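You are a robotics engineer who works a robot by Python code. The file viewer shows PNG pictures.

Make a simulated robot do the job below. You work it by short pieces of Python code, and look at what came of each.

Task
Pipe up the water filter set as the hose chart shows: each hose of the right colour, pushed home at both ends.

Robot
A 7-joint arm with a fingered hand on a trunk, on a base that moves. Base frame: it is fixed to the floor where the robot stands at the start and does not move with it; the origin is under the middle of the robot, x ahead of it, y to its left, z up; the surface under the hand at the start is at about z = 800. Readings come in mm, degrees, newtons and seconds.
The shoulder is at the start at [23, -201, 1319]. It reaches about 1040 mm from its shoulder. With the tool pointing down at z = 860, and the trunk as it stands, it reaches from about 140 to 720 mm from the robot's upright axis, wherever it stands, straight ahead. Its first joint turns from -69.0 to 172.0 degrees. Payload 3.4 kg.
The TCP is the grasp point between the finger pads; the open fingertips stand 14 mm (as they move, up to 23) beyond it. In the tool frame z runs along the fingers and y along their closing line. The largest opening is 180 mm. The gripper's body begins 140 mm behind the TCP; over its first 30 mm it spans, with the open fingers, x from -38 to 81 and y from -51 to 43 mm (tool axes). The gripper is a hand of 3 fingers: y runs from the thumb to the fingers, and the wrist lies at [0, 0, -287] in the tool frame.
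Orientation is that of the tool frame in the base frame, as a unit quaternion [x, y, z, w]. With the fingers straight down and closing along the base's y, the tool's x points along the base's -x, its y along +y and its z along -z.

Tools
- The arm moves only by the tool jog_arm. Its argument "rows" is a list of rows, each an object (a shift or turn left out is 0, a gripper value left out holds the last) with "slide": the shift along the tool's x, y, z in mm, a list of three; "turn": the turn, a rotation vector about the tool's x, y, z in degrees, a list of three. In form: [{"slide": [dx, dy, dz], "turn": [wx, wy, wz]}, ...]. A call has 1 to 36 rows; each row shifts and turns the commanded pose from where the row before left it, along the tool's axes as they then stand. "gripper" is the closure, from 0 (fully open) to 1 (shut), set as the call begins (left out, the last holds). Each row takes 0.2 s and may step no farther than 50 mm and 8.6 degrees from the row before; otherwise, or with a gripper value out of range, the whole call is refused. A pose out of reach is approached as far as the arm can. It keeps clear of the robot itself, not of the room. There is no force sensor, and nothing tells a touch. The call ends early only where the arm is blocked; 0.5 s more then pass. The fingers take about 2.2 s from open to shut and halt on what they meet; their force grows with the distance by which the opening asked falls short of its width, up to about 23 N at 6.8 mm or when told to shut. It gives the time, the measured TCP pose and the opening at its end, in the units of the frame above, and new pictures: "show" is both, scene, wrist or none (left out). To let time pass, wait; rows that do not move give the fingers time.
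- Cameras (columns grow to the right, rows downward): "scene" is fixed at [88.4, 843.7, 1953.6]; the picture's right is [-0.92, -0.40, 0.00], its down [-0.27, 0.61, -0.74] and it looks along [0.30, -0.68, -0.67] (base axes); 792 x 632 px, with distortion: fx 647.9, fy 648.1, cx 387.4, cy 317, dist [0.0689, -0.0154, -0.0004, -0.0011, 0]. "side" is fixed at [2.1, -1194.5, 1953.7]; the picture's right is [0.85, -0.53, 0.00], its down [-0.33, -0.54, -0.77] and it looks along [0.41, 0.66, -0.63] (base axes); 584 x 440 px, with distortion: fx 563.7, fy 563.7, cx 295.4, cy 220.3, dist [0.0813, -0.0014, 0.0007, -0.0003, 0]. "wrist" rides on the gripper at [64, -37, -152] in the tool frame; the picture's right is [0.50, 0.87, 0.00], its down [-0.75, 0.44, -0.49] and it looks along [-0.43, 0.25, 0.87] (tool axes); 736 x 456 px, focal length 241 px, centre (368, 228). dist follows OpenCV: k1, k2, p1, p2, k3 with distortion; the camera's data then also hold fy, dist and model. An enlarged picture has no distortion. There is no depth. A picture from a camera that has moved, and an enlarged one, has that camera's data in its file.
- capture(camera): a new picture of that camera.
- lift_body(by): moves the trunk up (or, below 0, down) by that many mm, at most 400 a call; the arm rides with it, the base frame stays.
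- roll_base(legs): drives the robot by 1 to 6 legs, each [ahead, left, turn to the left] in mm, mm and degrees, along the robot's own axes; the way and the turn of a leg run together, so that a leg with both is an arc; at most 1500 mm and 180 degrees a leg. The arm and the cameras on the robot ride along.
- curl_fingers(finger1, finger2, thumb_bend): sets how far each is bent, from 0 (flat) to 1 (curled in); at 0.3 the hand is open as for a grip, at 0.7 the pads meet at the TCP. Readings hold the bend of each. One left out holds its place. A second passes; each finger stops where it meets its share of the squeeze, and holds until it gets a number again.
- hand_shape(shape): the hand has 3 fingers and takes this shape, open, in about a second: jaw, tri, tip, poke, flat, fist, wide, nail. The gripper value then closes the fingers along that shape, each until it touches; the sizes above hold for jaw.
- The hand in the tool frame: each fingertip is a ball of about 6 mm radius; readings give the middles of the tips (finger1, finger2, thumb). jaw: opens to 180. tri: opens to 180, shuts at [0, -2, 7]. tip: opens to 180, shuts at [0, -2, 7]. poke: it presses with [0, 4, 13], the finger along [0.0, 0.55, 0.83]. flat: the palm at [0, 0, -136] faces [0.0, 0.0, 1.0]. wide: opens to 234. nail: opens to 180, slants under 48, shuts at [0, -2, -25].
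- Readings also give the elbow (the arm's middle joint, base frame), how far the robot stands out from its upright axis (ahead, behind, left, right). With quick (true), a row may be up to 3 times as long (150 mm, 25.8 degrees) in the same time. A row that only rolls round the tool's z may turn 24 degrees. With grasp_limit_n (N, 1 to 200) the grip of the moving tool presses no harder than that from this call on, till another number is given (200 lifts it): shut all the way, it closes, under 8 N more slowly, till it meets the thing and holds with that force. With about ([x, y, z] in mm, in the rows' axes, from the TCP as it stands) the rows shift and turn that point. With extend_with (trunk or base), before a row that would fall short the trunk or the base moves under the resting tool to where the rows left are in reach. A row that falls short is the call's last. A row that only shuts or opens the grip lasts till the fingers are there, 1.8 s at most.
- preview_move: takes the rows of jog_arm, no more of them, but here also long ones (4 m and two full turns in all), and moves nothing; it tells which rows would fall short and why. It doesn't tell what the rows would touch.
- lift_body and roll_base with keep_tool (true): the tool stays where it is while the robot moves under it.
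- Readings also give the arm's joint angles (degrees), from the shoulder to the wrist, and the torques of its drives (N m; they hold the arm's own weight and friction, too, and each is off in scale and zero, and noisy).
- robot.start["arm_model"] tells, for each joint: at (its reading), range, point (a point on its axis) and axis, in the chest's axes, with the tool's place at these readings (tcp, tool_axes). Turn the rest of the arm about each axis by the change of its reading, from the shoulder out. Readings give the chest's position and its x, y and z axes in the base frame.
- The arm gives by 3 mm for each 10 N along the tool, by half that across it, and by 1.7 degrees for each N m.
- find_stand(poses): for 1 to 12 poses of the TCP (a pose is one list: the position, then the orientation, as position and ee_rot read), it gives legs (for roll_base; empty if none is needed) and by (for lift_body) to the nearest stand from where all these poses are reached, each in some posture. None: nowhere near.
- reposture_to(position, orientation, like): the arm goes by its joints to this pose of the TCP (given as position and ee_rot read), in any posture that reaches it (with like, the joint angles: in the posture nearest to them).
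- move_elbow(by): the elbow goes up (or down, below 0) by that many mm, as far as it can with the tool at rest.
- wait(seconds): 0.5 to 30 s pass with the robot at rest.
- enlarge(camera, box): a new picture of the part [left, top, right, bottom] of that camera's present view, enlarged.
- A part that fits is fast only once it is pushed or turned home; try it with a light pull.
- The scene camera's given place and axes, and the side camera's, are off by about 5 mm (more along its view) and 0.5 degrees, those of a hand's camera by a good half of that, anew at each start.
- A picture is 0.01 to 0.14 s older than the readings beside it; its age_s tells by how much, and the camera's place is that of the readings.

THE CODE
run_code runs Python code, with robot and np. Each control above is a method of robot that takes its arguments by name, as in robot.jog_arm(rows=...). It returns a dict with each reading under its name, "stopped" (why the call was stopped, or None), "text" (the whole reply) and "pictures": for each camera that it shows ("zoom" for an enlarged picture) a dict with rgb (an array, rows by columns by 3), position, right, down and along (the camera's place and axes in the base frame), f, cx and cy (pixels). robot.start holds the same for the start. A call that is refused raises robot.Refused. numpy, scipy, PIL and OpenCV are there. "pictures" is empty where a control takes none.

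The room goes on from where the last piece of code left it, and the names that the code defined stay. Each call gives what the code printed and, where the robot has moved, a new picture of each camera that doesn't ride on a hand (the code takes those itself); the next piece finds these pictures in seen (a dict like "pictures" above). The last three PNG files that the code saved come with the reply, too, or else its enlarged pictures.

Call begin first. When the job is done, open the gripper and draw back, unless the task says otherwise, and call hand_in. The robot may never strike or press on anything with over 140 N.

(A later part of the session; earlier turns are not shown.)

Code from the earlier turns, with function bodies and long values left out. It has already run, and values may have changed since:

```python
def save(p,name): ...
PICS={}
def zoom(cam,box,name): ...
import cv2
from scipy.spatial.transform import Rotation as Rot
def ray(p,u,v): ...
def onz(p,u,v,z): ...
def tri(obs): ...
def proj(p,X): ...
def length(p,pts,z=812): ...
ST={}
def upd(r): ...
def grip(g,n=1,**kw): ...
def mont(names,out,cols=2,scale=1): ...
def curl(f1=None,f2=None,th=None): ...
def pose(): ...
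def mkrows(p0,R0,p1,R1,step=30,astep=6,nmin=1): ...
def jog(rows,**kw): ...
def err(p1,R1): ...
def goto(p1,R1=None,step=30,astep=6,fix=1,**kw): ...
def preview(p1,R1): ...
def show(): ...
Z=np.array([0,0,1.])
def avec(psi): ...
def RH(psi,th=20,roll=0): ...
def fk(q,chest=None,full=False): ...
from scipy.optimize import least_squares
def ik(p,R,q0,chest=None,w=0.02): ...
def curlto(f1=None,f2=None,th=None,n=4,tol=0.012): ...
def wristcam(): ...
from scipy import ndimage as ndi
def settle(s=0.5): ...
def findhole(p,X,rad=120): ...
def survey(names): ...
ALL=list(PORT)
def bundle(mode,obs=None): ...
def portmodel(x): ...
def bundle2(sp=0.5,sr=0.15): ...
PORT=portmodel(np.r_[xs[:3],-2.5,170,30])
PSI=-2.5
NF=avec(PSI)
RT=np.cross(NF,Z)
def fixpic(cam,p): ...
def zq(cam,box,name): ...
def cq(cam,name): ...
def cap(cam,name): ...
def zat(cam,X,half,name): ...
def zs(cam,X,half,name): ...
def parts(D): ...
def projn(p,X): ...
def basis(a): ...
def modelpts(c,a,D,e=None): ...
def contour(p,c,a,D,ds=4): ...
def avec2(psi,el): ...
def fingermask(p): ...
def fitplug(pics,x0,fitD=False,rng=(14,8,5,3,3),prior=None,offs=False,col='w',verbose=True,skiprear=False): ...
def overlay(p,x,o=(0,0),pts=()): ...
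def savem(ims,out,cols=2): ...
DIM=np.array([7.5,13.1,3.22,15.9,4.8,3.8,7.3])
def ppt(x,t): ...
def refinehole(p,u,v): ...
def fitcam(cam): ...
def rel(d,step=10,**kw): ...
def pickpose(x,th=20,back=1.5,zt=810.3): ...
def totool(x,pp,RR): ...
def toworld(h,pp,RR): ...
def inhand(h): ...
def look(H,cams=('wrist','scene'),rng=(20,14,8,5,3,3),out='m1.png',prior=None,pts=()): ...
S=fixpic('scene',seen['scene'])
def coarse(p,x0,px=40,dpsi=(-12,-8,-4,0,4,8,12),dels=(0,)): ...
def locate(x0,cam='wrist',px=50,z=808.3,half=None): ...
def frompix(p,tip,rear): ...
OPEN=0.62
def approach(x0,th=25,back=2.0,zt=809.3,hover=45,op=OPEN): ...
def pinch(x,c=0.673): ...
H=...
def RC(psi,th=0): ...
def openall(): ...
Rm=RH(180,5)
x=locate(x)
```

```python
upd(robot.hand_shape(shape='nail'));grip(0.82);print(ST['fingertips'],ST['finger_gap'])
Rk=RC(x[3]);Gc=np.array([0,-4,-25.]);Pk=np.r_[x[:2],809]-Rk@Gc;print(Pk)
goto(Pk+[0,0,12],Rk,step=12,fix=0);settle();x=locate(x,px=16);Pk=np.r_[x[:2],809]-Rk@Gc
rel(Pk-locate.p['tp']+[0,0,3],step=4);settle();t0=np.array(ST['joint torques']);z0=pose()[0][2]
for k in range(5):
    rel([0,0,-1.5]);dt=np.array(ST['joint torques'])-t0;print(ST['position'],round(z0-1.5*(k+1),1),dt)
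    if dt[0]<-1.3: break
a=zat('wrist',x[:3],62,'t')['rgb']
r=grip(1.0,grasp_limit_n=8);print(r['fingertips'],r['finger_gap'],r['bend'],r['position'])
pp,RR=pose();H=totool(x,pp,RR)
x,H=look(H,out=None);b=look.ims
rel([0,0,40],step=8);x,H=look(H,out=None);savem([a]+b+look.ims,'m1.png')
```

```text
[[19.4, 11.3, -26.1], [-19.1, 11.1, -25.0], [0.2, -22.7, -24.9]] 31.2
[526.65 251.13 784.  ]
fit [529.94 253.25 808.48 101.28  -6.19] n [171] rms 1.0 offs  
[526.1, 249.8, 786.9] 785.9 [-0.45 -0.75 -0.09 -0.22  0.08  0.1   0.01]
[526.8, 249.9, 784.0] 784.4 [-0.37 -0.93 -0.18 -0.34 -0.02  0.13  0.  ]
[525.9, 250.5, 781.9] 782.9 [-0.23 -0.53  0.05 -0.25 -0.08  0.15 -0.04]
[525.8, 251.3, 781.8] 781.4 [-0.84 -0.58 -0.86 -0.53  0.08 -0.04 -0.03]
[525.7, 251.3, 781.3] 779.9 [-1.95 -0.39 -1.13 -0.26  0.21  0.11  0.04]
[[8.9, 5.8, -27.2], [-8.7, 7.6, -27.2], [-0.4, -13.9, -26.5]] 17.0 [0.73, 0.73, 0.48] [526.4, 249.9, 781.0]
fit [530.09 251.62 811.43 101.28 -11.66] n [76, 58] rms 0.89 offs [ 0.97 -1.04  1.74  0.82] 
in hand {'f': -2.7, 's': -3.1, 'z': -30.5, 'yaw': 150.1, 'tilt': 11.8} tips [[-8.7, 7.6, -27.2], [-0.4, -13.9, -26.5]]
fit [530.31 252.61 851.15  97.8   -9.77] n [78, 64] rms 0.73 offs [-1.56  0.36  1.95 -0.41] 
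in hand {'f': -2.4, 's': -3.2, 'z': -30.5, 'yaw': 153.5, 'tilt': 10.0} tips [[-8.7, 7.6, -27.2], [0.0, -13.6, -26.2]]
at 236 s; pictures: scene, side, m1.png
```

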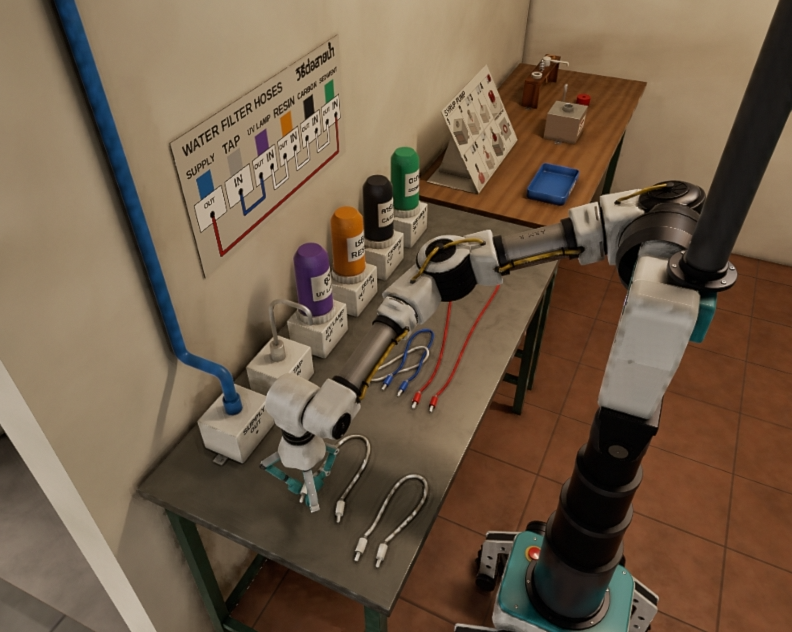

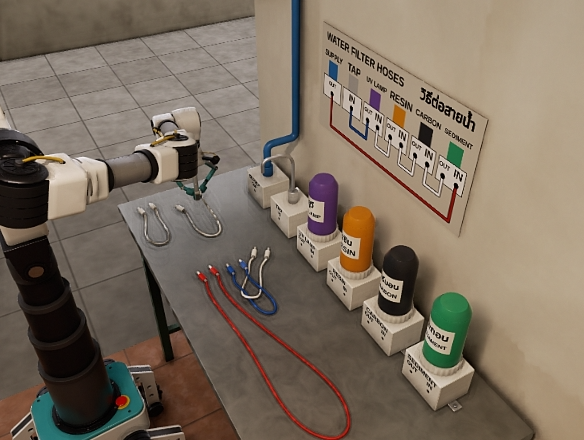

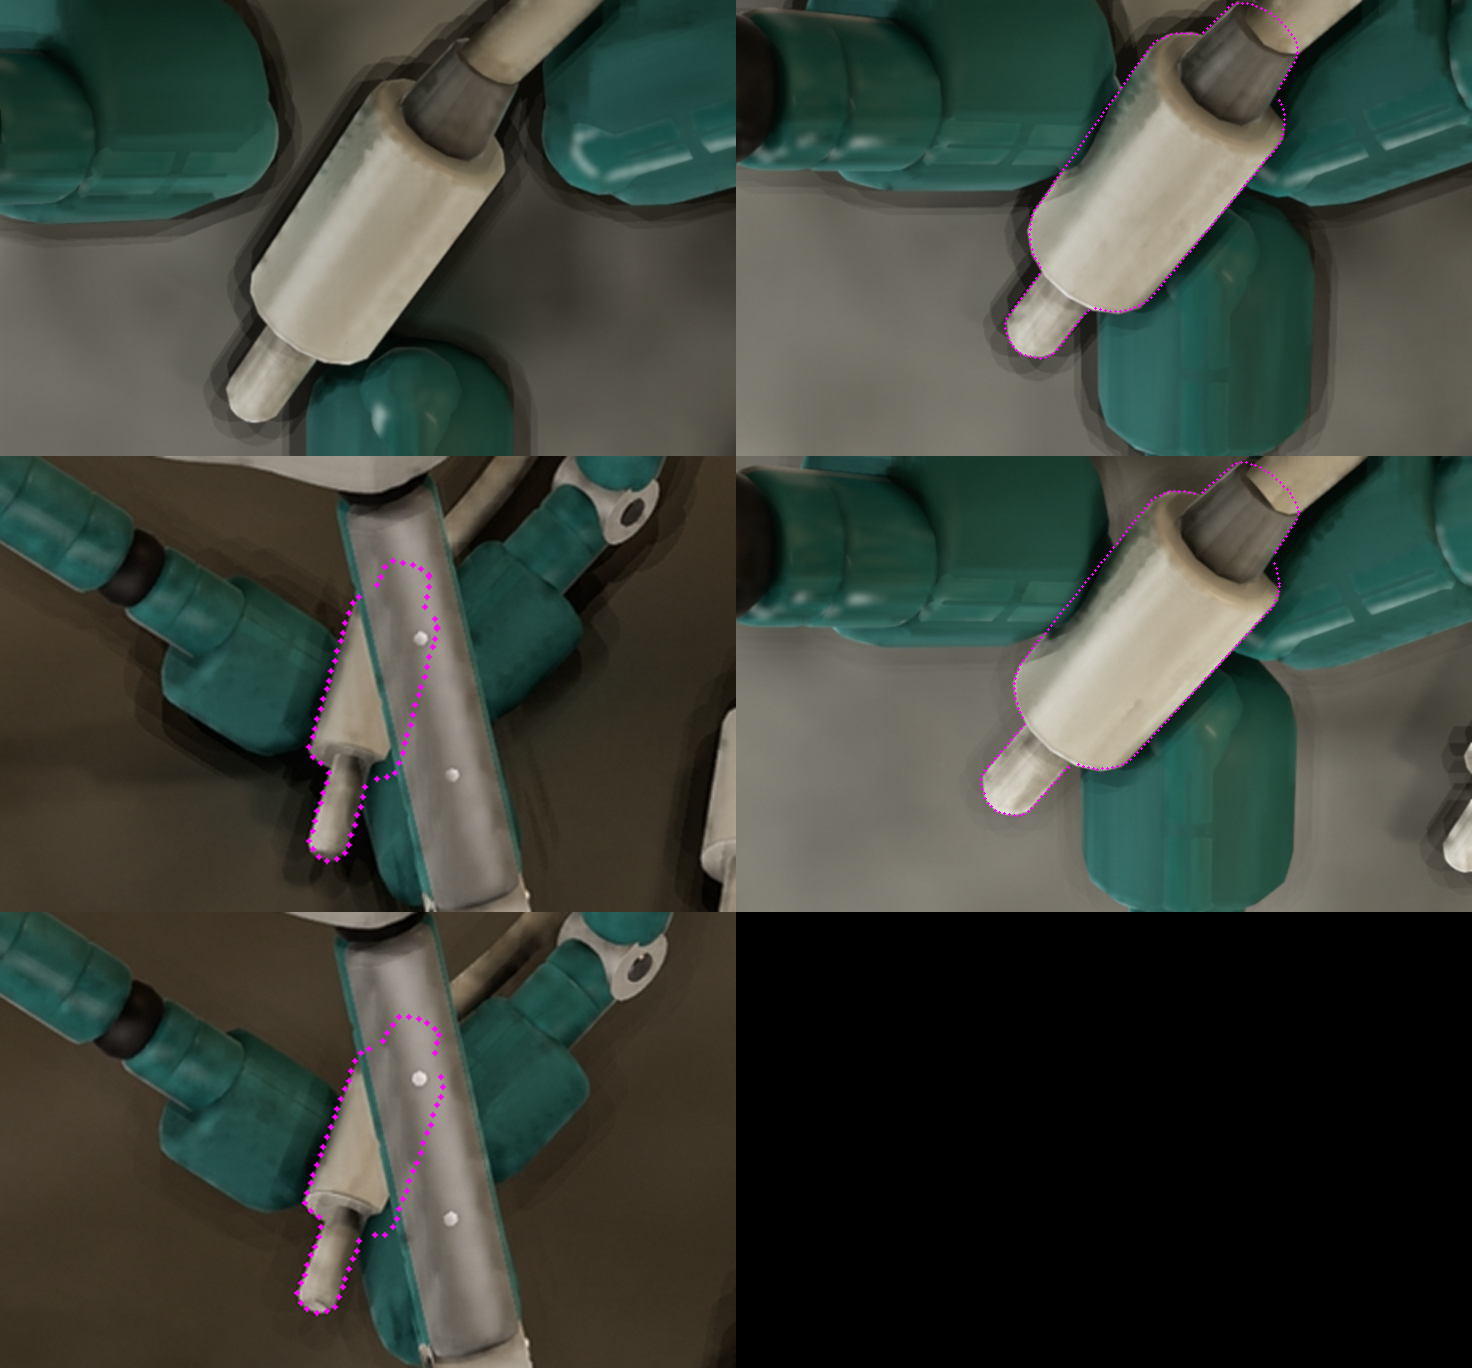

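```python
a=[]
for P,psi,th in [([510,215,920],98,10),([490,215,1020],95,20),([480,220,1110],90,25)]:
    goto(P,RC(psi,th),step=15,astep=3,fix=0);x,H=look(H,cams=('wrist',),out=None);a+=look.ims;print(ST['finger_gap'])
settle(2);x,H=look(H,cams=('wrist',),out=None);a+=look.ims
savem(a,'m1.png');show()
```

```text
fit [514.25 209.57 949.31  94.58   3.21] n [84] rms 0.69 offs  
in hand {'f': -2.5, 's': -3.1, 'z': -29.9, 'yaw': 153.7, 'tilt': 6.4} tips [[-8.7, 7.6, -27.2], [0.0, -13.6, -26.2]]
14.5
fit [ 495.18  206.55 1048.23   90.72   12.17] n [75] rms 0.68 offs  
in hand {'f': -2.8, 's': -3.2, 'z': -30.0, 'yaw': 154.0, 'tilt': 8.1} tips [[-9.4, 6.3, -25.7], [0.0, -13.6, -26.2]]
14.5
fit [ 482.52  209.2  1136.9    86.65   16.78] n [80] rms 0.75 offs  
in hand {'f': -2.8, 's': -3.2, 'z': -29.8, 'yaw': 153.3, 'tilt': 8.2} tips [[-8.4, 6.0, -27.7], [0.0, -13.6, -26.2]]
14.9
fit [ 482.62  208.85 1137.     86.83   16.52] n [77] rms 0.77 offs  
in hand {'f': -2.9, 's': -3.2, 'z': -29.8, 'yaw': 153.2, 'tilt': 8.4} tips [[-8.4, 6.0, -27.7], [0.0, -13.6, -26.2]]
pos [478.3, 220.0, 1110.1] q [90.0, 12.9, -81.4, 107.1, 90.3, -73.5, -85.7] base [-0.6, 3.3, 0.2] elbow [404.9, -255.3, 1317.3] bend [0.73, 0.73, 0.48]
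at 245 s; pictures: scene, side, m1.png
```

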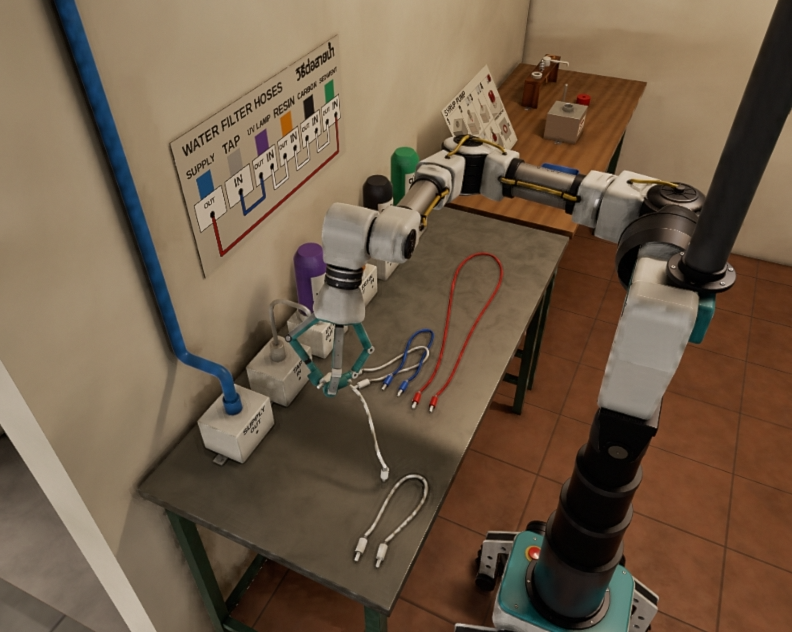

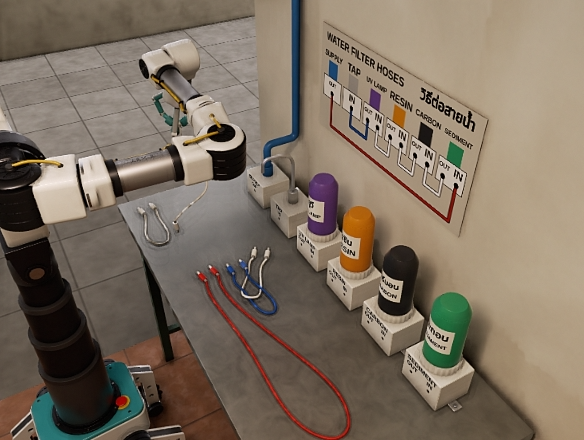

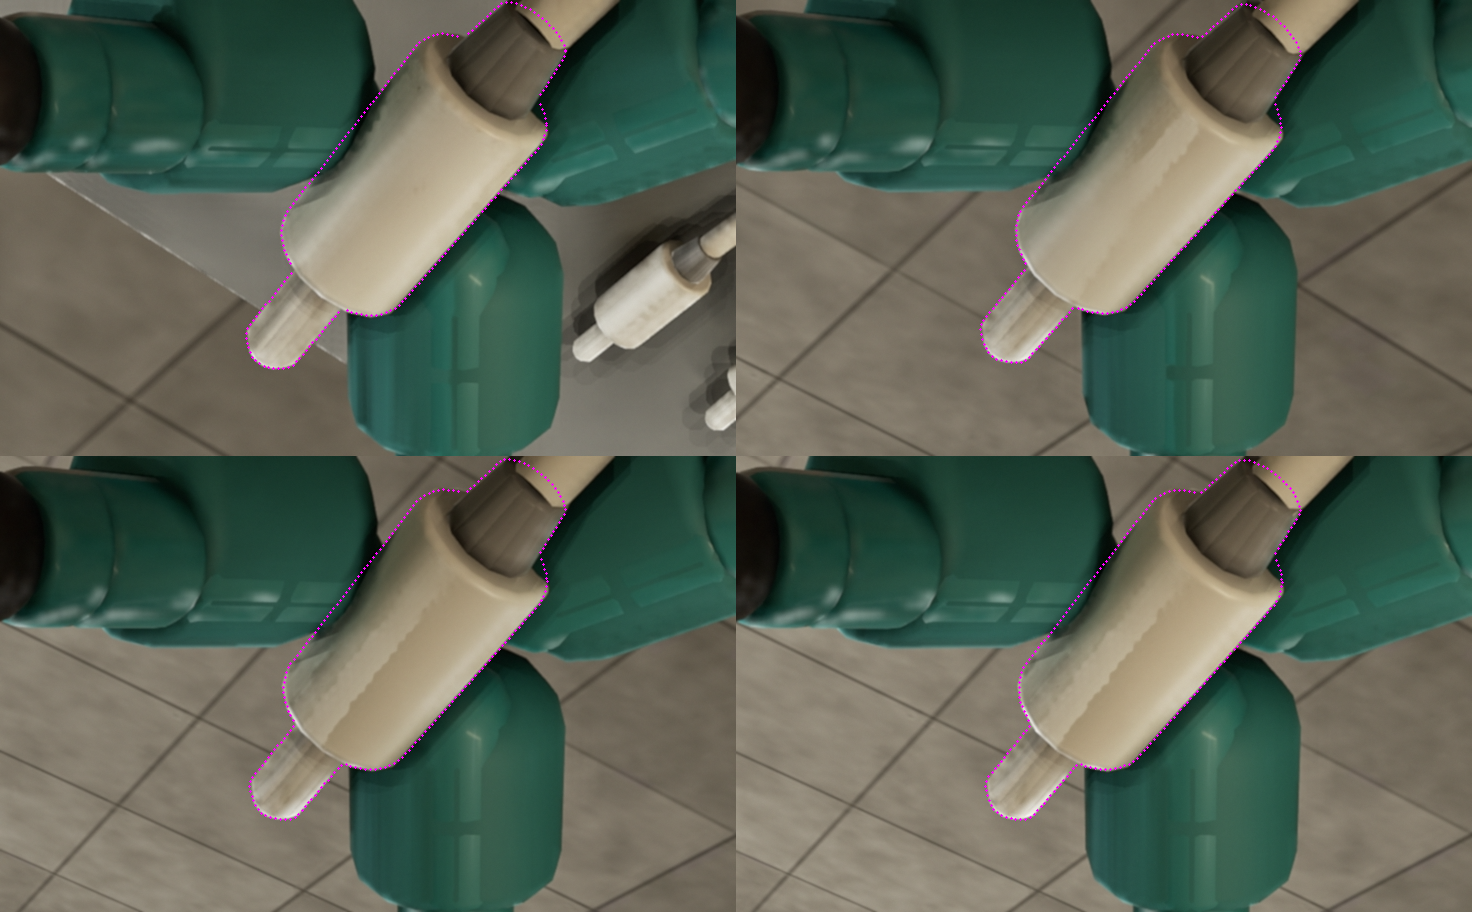

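```python
def smooth(p1,R1=None,vmax=22,amax=3,**kw):
    p0,R0=pose();p1=np.array(p1,float);R1=R0 if R1 is None else R1
    rv=Rot.from_matrix(R0.T@R1).as_rotvec(degrees=True)
    n=int(min(36,max(4,np.ceil(1.5*np.linalg.norm(p1-p0)/vmax),np.ceil(1.5*np.linalg.norm(rv)/amax))))
    t=np.linspace(0,1,n+1);s=np.diff(3*t**2-2*t**3);rows=[];R=R0.copy()
    for d in s:
        rows.append({'slide':(R.T@((p1-p0)*d)).tolist(),'turn':(rv*d).tolist()});R=R@Rot.from_rotvec(rv*d,degrees=True).as_matrix()
    pv=robot.preview_move(rows=rows)['text']
    if 'every row' not in pv: print('NOT MOVED',pv);return None
    return jog(rows,**kw)
S,D=fixpic('scene',seen['scene']),fixpic('side',seen['side']);print(tri([(S,385,479),(D,174,224)]))
smooth([490,200,1185],RC(75,25));x,H=look(H,cams=('wrist',),out=None)
smooth([520,-200,1185],RC(30,25));x,H=look(H,cams=('wrist',),out=None)
smooth([540,-640,1185],RC(-2.5,25));settle(1.5);x,H=look(H,cams=('wrist',),out=None);show()
zs('side',[540,-600,950],110,'p1');zs('scene',[540,-600,950],110,'p2')
```

```text
(array([404.4 , 157.98, 826.93]), array([1.54, 1.54]))
fit [ 492.42  188.83 1210.87   71.51   17.96] n [83] rms 0.86 offs  
in hand {'f': -2.7, 's': -3.3, 'z': -29.4, 'yaw': 153.2, 'tilt': 7.0} tips [[-8.4, 6.0, -27.7], [0.0, -13.6, -26.2]]
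fit [ 510.63 -209.18 1213.66   26.27   18.56] n [91] rms 0.9 offs  
in hand {'f': -2.6, 's': -3.1, 'z': -29.2, 'yaw': 153.7, 'tilt': 6.7} tips [[-7.9, 5.6, -26.4], [0.0, -13.6, -26.2]]
fit [ 527.86 -643.16 1212.65   -7.7    18.72] n [89] rms 1.07 offs  
in hand {'f': -2.6, 's': -2.8, 'z': -30.2, 'yaw': 155.1, 'tilt': 5.8} tips [[-8.0, 6.0, -27.1], [0.0, -13.6, -26.2]]
pos [539.6, -640.8, 1185.5] q [88.8, 87.0, -68.9, 96.3, 86.7, -85.1, -78.9] base [-0.6, 3.3, 0.2] elbow [72.3, -581.1, 1327.6] bend [0.73, 0.73, 0.48]
at 263 s; pictures: scene, side, p1.png, p2.png
```

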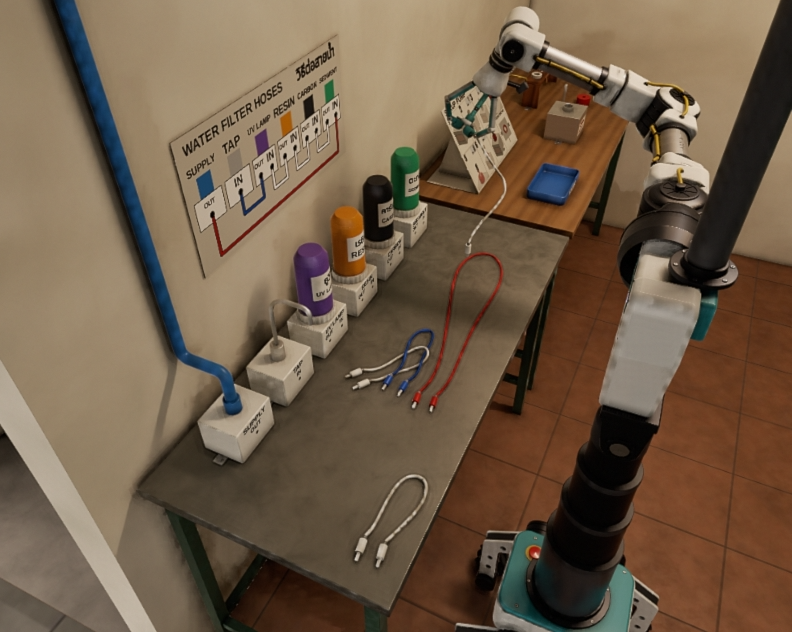

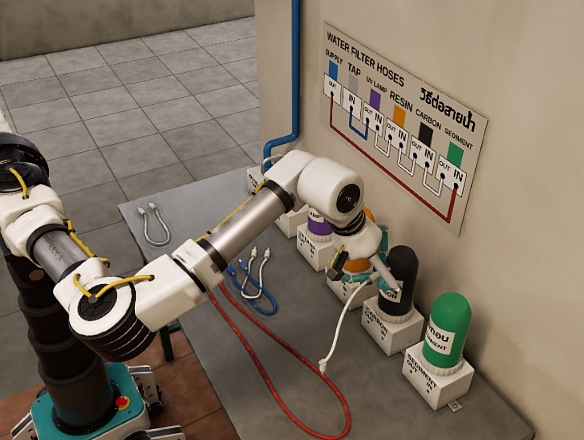

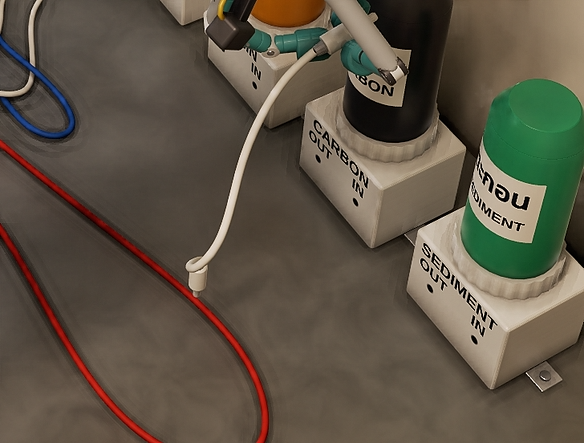

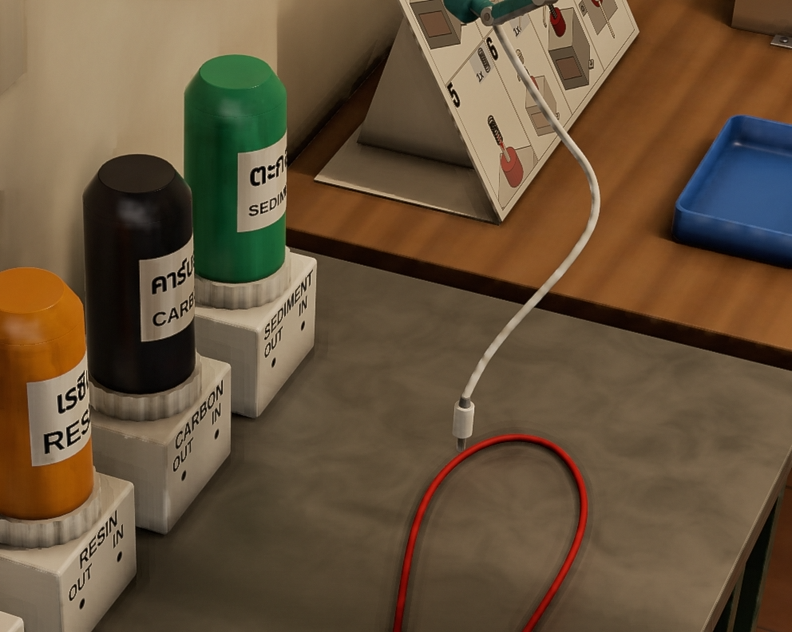

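```python
T,e=tri([(PICS['p2'],462,448),(PICS['p1'],196,298)]);print(T,e)
pp,RR=pose();d=np.array([585,-560,803])-T;print(pp+d)
```

```text
[ 469.13 -568.07  865.14] [1.34 1.34]
[ 655.47 -632.73 1123.36]
at 263 s; pictures: none, as the robot has not moved
```

```python
smooth([635,-635,1140],RC(0,25),vmax=15);settle(1)
smooth([630,-638,1115],RC(0,25),vmax=8)
smooth([585,-648,1020],RC(0,20),vmax=12);x,H=look(H,cams=('wrist',),out=None)
a=zat('side',[540,-600,850],110,'p1')['rgb']
smooth([560,-655,900],RC(0,10),vmax=15);x,H=look(H,cams=('wrist',),out=None)
zs('side',[540,-600,830],110,'p1');zs('scene',[540,-600,830],110,'p2');savem([a],'m1.png');show()
```

```text
fit [ 575.02 -650.95 1049.93   -5.35   12.77] n [81] rms 1.03 offs  
in hand {'f': -2.4, 's': -3.4, 'z': -31.5, 'yaw': 155.2, 'tilt': 7.1} tips [[-8.0, 6.0, -27.1], [0.0, -13.6, -26.2]]
fit [ 555.87 -658.85  929.53   -8.08   11.32] n [80] rms 1.46 offs  
in hand {'f': -2.7, 's': -2.7, 'z': -30.2, 'yaw': 157.9, 'tilt': -1.6} tips [[-8.0, 6.0, -27.1], [0.0, -13.6, -26.2]]
pos [559.5, -654.5, 900.6] q [71.3, 73.1, -83.5, 74.9, 87.0, -66.9, -88.0] base [-0.5, 3.3, 0.2] elbow [157.8, -559.0, 1268.7] bend [0.73, 0.73, 0.48]
at 275 s; pictures: scene, side, p1.png, p2.png, m1.png
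```

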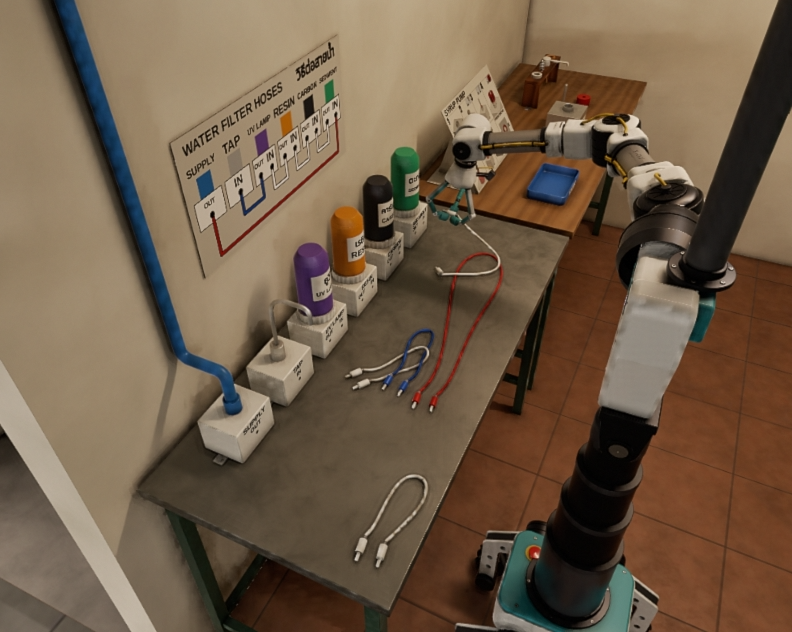

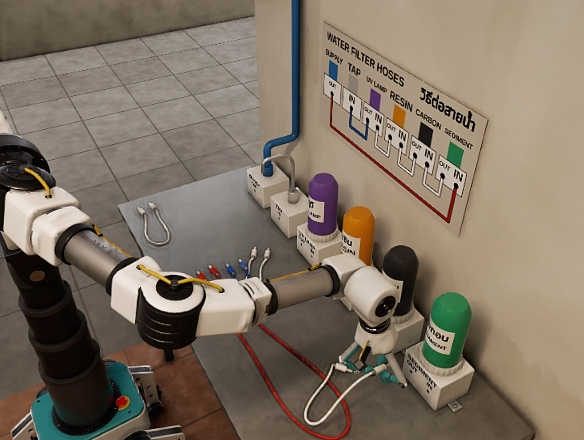

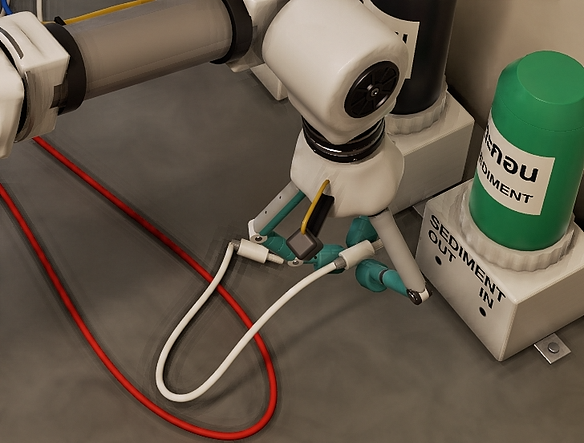

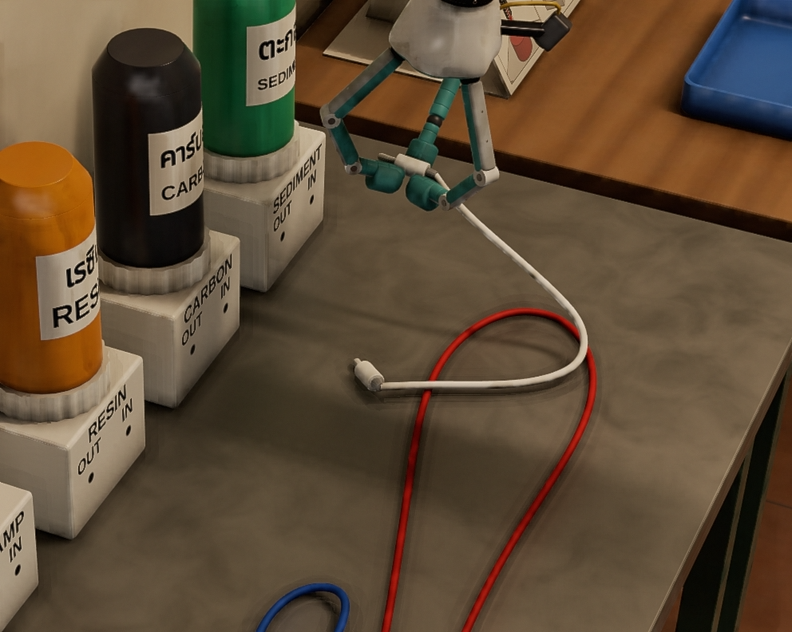

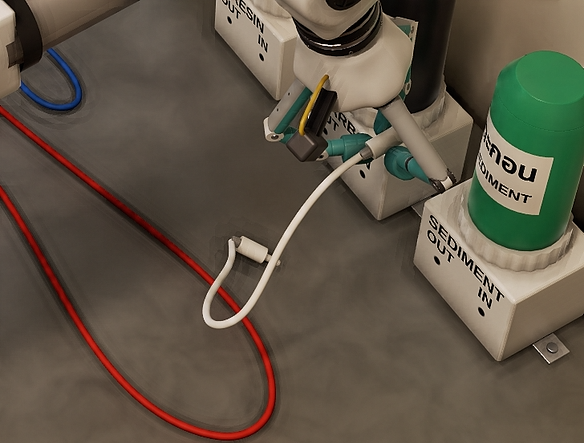

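```python
smooth([560,-665,800],RC(3,0),vmax=15);smooth([560,-665,783.5],RC(3,0),vmax=5)
grip(0.78);print(ST['fingertips']);rel([0,0,90],step=12);settle()
upd(robot.hand_shape(shape='jaw')) if False else None
smooth([520,-620,930],RH(60,15))
upd(robot.hand_shape(shape='jaw'));curlto(1.0,0.3,0.3);curlto(None,OPEN,OPEN)
smooth([520,-630,900],RH(0,30));settle();show()
cap('wrist','p3');zs('scene',[560,-600,830],80,'p2');zs('side',[560,-600,830],80,'p1')
```

```text
[[22.8, 13.5, -24.7], [-22.1, 13.6, -24.9], [0.4, -26.1, -25.2]]
pos [520.1, -632.2, 900.2] q [57.9, 91.6, -84.5, 100.8, 76.1, -33.7, 76.9] base [-0.6, 3.3, 0.2] elbow [41.1, -587.6, 1305.8] bend [1.0, 0.62, 0.62]
at 311 s; pictures: scene, side, p3.png, p2.png, p1.png
```

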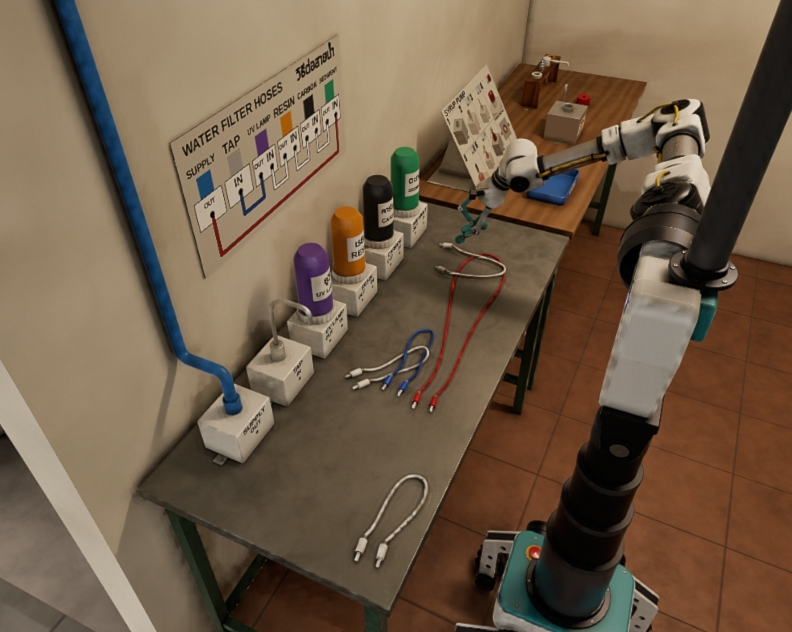

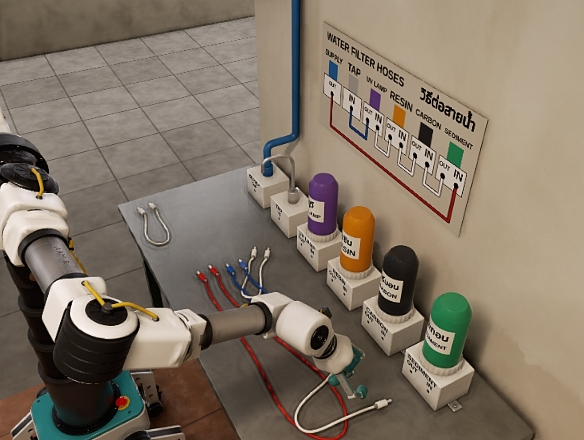

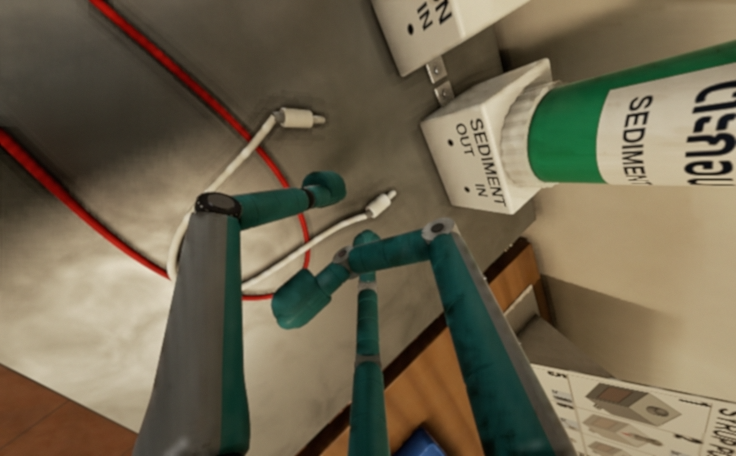

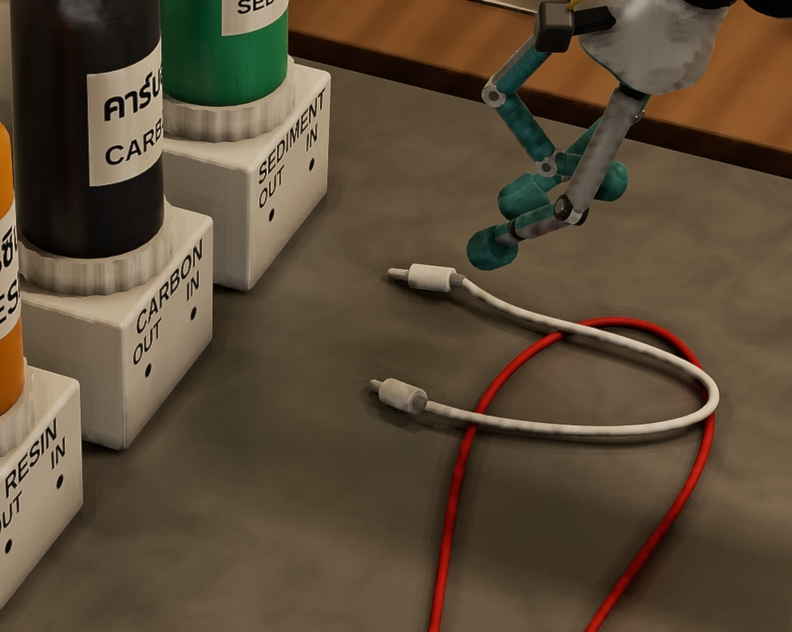

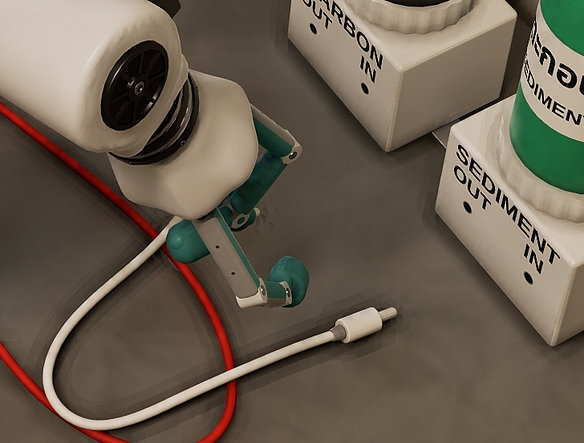

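```python
HALF={'wrist':62,'scene':66,'side':49};OFF={}
def smallhole(p,X,rad=9):
    g=cv2.cvtColor(p['rgb'],cv2.COLOR_RGB2GRAY).astype(float);u0,v0=proj(p,X);u,v=int(round(u0)),int(round(v0));n=rad+12
    if not(n<u<g.shape[1]-n and n<v<g.shape[0]-n): return None
    w=g[v-n:v+n+1,u-n:u+n+1];bg=np.median(w);c=w[12:-12,12:-12];mn=c.min()
    if mn>0.45*bg or bg<60: return None
    j,i=np.unravel_index(c.argmin(),c.shape);lab,_=ndi.label(w<(bg+mn)/2);m=lab==lab[j+12,i+12]
    ppm=p['f']/np.linalg.norm(X-p['position']);A=m.sum()/ppm**2
    if not 5<A<45 or m[0].any() or m[-1].any() or m[:,0].any() or m[:,-1].any(): return None
    m=ndi.binary_dilation(m,iterations=1);cy,cx=ndi.center_of_mass(np.clip(bg-w,0,None)*m);return np.array([u-n+cx,v-n+cy])
def regport(n):
    for c in('scene','side'):
        p=zat(c,PORT[n],HALF[c],'t');h=smallhole(p,PORT[n])
        if h is not None: OFF[c,n]=(h-proj(p,PORT[n]))/p['f']
        print(n,c,None if h is None else (h-proj(p,PORT[n])),end='; ')
    print()
for n in ALL: regport(n)
def crop2(im,uv,s=2):
    u,v=np.array(uv).astype(int);a,b=368//s,228//s;u=min(max(u,a),im.shape[1]-a);v=min(max(v,b),im.shape[0]-b);return cv2.resize(im[v-b:v+b,u-a:u+a],(736,456),interpolation=cv2.INTER_CUBIC)
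def look2(H,n,cams=('wrist','scene','side'),out='m1.png',rng=(14,8,5,3,3),hole=True):
    pp,RR=pose();x0=toworld(H,pp,RR);cen=(x0[:3]+PORT[n])/2;pics=[]
    for c in cams:
        p=dict(zat(c,cen,HALF[c],'l_'+c))
        if c=='wrist':
            b=findhole(p,PORT[n],40) if hole else None;look2.hole=b is not None
            if b is not None:
                d=b[1]-proj(p,PORT[n]);dep=(PORT[n]-p['position'])@p['along'];sh=-(d[0]*p['right']+d[1]*p['down'])*dep/p['f']
                p['position']=p['position']+sh;p['tp']=p['tp']+sh;print('hole shift',sh,end=' ')
        elif (c,n) in OFF: p['cx']+=OFF[c,n][0]*p['f'];p['cy']+=OFF[c,n][1]*p['f']
        pics.append(p)
    tp,tR=pics[0]['tp'],pics[0]['tR'];x0=toworld(H,tp,tR)
    x=fitplug(pics[:1],x0,rng=rng,skiprear=True,verbose=False,prior=lambda y:np.r_[((y[:3]-x0[:3])@pics[0]['along'])/0.15,(y[4]-x0[4])/3])
    x=fitplug(pics,x,rng=(10,6,4,3),skiprear=True,offs=len(cams)>1)
    ims=[]
    for i,p in enumerate(pics):
        im=overlay(p,x,fitplug.o[2*i:2*i+2],[PORT[n]] if i==0 else [])
        ims.append(im if i==0 else crop2(im,proj(p,cen)))
    if out: savem(ims,out)
    look2.ims=ims;look2.pics=pics;H=totool(x,tp,tR);t=ppt(x,29)-PORT[n]
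    print('tip: in %.1f right %.1f up %.1f | yaw %.1f pitch %.1f'%(t@NF,t@RT,t[2],x[3]-PSI,x[4]),{k:float(v) for k,v in inhand(H).items()});return x,H
def target(H,n,gap,yaw=0,pitch=0,off=(0,0)):
    c,a=H;h=inhand(H);R=RH(PSI,30);aw=R@a;at=avec2(PSI+yaw,pitch)
    def f(v): return RH(v[0],v[1])@a-at
    v=least_squares(f,[PSI,30]).x;R=RH(*v);tip=PORT[n]-NF*gap+RT*off[0]+Z*off[1]
    return tip-R@(c+a*29),R
x=frompix(PICS['p2'],(390,273),(462,281));print(x)
x=approach(x,th=30);H=pinch(x)
rel([0,0,34],step=8);x,H=look(H,out=None)
Pt,Rt=target(H,'so',14);goto(Pt,Rt,step=12,astep=3,fix=0);x,H=look2(H,'so');show()
```

```text
sup scene [-1.16 -0.76]; sup side None; 
tap scene [-0.33 -0.11]; tap side None; 
uvo scene [0.11 0.12]; uvo side [-1.4   6.02]; 
uvi scene [0.08 0.43]; uvi side None; 
ro scene [0.71 0.68]; ro side [-2.63  6.72]; 
ri scene [0.81 0.74]; ri side None; 
co scene [0.93 1.18]; co side None; 
ci scene [1.03 1.3 ]; ci side None; 
so scene [1.4  1.25]; so side None; 
si scene [1.61 1.34]; si side None; 
[ 561.57 -671.95  808.3     9.38   -2.  ]
fit [ 563.13 -669.75  808.31   -3.9   -11.13] n [126] rms 1.25 offs  
fit [ 562.54 -670.45  809.62   -3.97  -11.17] n [182] rms 2.23 offs  
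to go [ -0.96   1.   -13.35] yaw err [ 0.07 -0.21 -0.38]
pinch [564.2, -670.1, 819.2] [1.0, 0.67, 0.67] [[-12.1, 7.6, 7.3], [0.5, -13.6, 6.6]] [12.77, 13.61, 8.06, -0.65, -0.89, 0.74, -0.11]
fit [ 563.14 -669.41  846.5    -4.35   -6.7 ] n [116, 50] rms 0.45 offs [ 2.19  1.25 -0.08  1.55] 
in hand {'f': -4.7, 's': -0.3, 'z': 7.2, 'yaw': 1.0, 'tilt': 36.6} tips [[-12.1, 7.6, 7.3], [0.5, -13.6, 6.6]]
hole shift [ 0.05 -0.05  0.04] fit [ 618.74 -653.66  839.89   -1.52   -2.1 ] n [136, 51, 22] rms 0.45 offs [-0.3   0.26 -0.03  0.46  0.88  0.1 ] 
tip: in -12.9 right 1.1 up -1.2 | yaw 1.0 pitch -2.1 {'f': -4.5, 's': -0.2, 'z': 7.1, 'yaw': -0.4, 'tilt': 38.8}
pos [618.0, -654.0, 847.9] q [58.8, 76.5, -88.9, 80.3, 76.8, -23.3, 74.5] base [-0.5, 3.3, 0.2] elbow [125.9, -568.9, 1254.9] bend [1.0, 0.67, 0.67]
at 322 s; pictures: scene, side, m1.png
```

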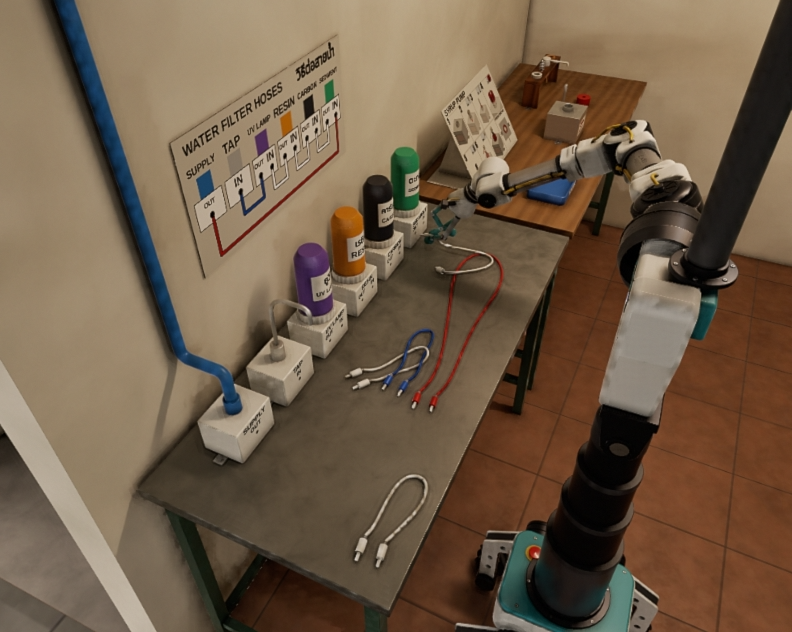

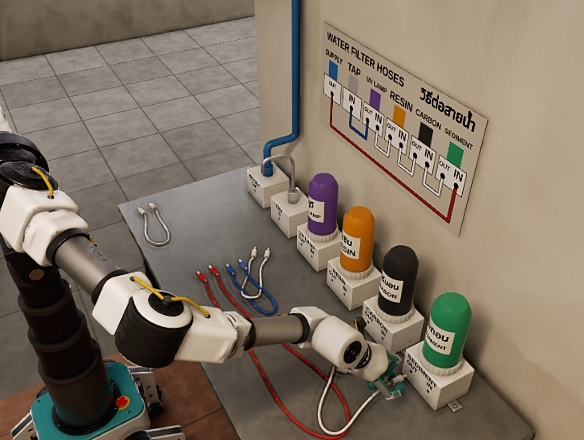

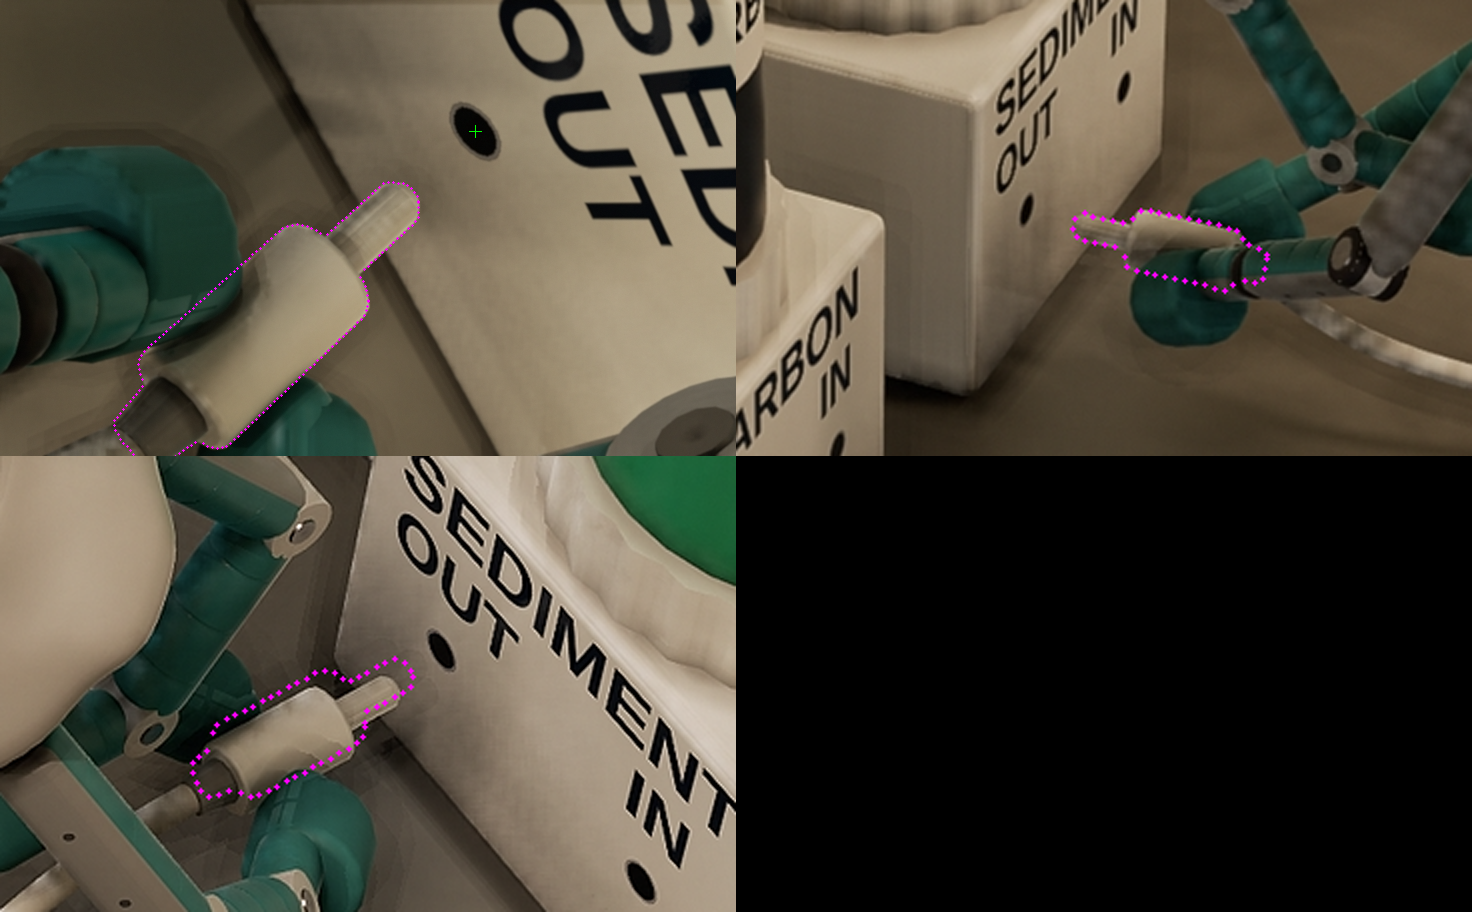

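```python
def regport(n,rad=9,cams=('scene','side')):
    for c in cams:
        p=zat(c,PORT[n],HALF[c],'t');h=smallhole(p,PORT[n],rad)
        if h is not None: OFF[c,n]=(h-proj(p,PORT[n]))/p['f']
        print(n,c,None if h is None else (h-proj(p,PORT[n])),end='; ')
    print()
p=look2.pics[2];print(p['f'],p['cx'],p['cy'],p['rgb'].shape,p.get('fy'))
for n in ['so','si']: print(n,proj(p,PORT[n]),smallhole(p,PORT[n],14))
for n in ALL: regport(n,14,('side',))
x,H=look2(H,'so')
```

```text
3392.2 -360.0 -695.6 (443, 584, 3) None
so [334.48 197.43] None
si [435.11 312.89] None
sup side None; 
tap side None; 
uvo side None; 
uvi side None; 
ro side None; 
ri side None; 
co side None; 
ci side None; 
so side None; 
si side None; 
hole shift [ 0.12 -0.04  0.06] fit [ 618.81 -653.7   839.76   -1.5    -2.09] n [138, 51, 24] rms 0.48 offs [ 0.47 -0.35  0.04  0.32  0.27  0.18] 
tip: in -12.8 right 1.2 up -1.3 | yaw 1.0 pitch -2.1 {'f': -4.6, 's': -0.1, 'z': 7.1, 'yaw': -0.4, 'tilt': 38.8}
at 322 s; pictures: m1.png
```

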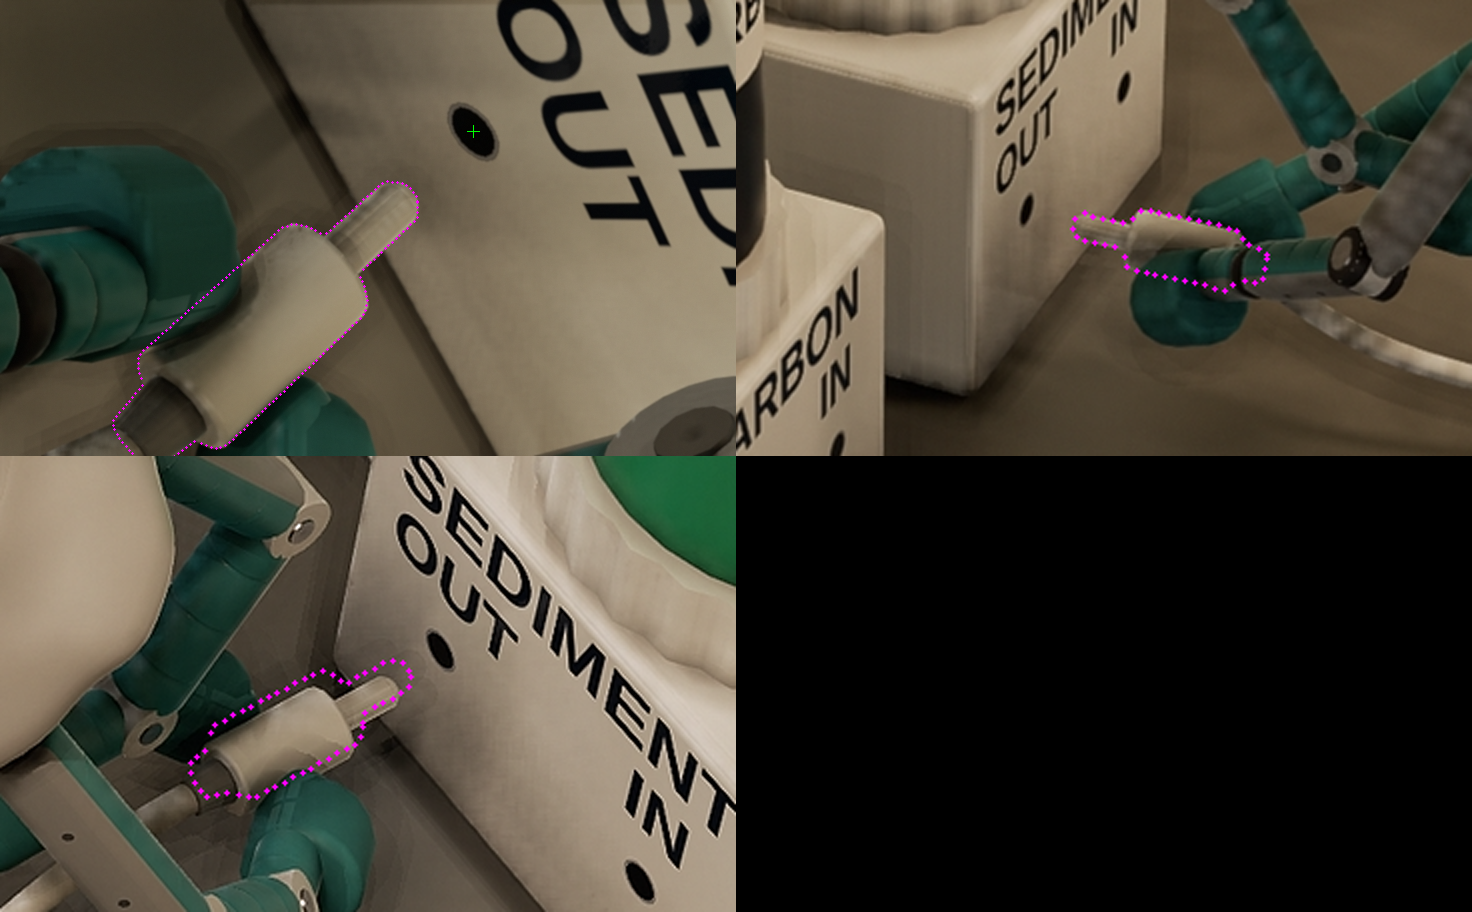

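```python
print(robot.start['pictures']['side']['rgb'].shape)
def smallhole(p,X,rad=9):
    g=cv2.cvtColor(p['rgb'],cv2.COLOR_RGB2GRAY).astype(float);u0,v0=proj(p,X);u,v=int(round(u0)),int(round(v0));n=rad+14
    if not(n<u<g.shape[1]-n and n<v<g.shape[0]-n): return None
    w=g[v-n:v+n+1,u-n:u+n+1];bg=np.percentile(w,65);lab,k=ndi.label(w<0.5*bg);ppm=p['f']/np.linalg.norm(X-p['position']);best=None
    for i in range(1,k+1):
        m=lab==i;A=m.sum()/ppm**2
        if not 6<A<45 or m[0].any() or m[-1].any() or m[:,0].any() or m[:,-1].any(): continue
        ys,xs=np.nonzero(m);ev=np.linalg.eigvalsh(np.cov(np.c_[xs,ys].T));fill=m.sum()/(4*np.pi*np.sqrt(max(ev[0]*ev[1],1e-9)))
        c=np.array([u-n+xs.mean(),v-n+ys.mean()]);d=np.hypot(c[0]-u0,c[1]-v0);maj=4*np.sqrt(ev[1])/ppm
        if fill>0.9 and 5.5<maj<11 and d<rad and ev[0]/ev[1]>0.08 and(best is None or d<best[0]): best=(d,c)
    return None if best is None else best[1]
OFF={k:v for k,v in OFF.items() if k[0]=='scene'}
for n in ALL: regport(n,18,('side',))
x,H=look2(H,'so')
```

```text
(440, 584, 3)
sup side [0.04 4.83]; 
tap side [-0.66  5.64]; 
uvo side [-1.47  6.04]; 
uvi side [-1.79  6.2 ]; 
ro side [-2.54  6.69]; 
ri side [-3.08  6.85]; 
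co side [-3.94  7.36]; 
ci side [-4.8   7.35]; 
so side [-6.28  7.32]; 
si side [-7.09  7.53]; 
hole shift [ 0.12 -0.02  0.06] fit [ 618.89 -653.84  839.64   -1.45   -1.99] n [135, 50, 73] rms 0.44 offs [-0.12 -0.8   0.04  0.32  0.9   0.68] 
tip: in -12.7 right 1.3 up -1.4 | yaw 1.0 pitch -2.0 {'f': -4.6, 's': 0.0, 'z': 7.3, 'yaw': -0.5, 'tilt': 38.7}
at 322 s; pictures: m1.png
```

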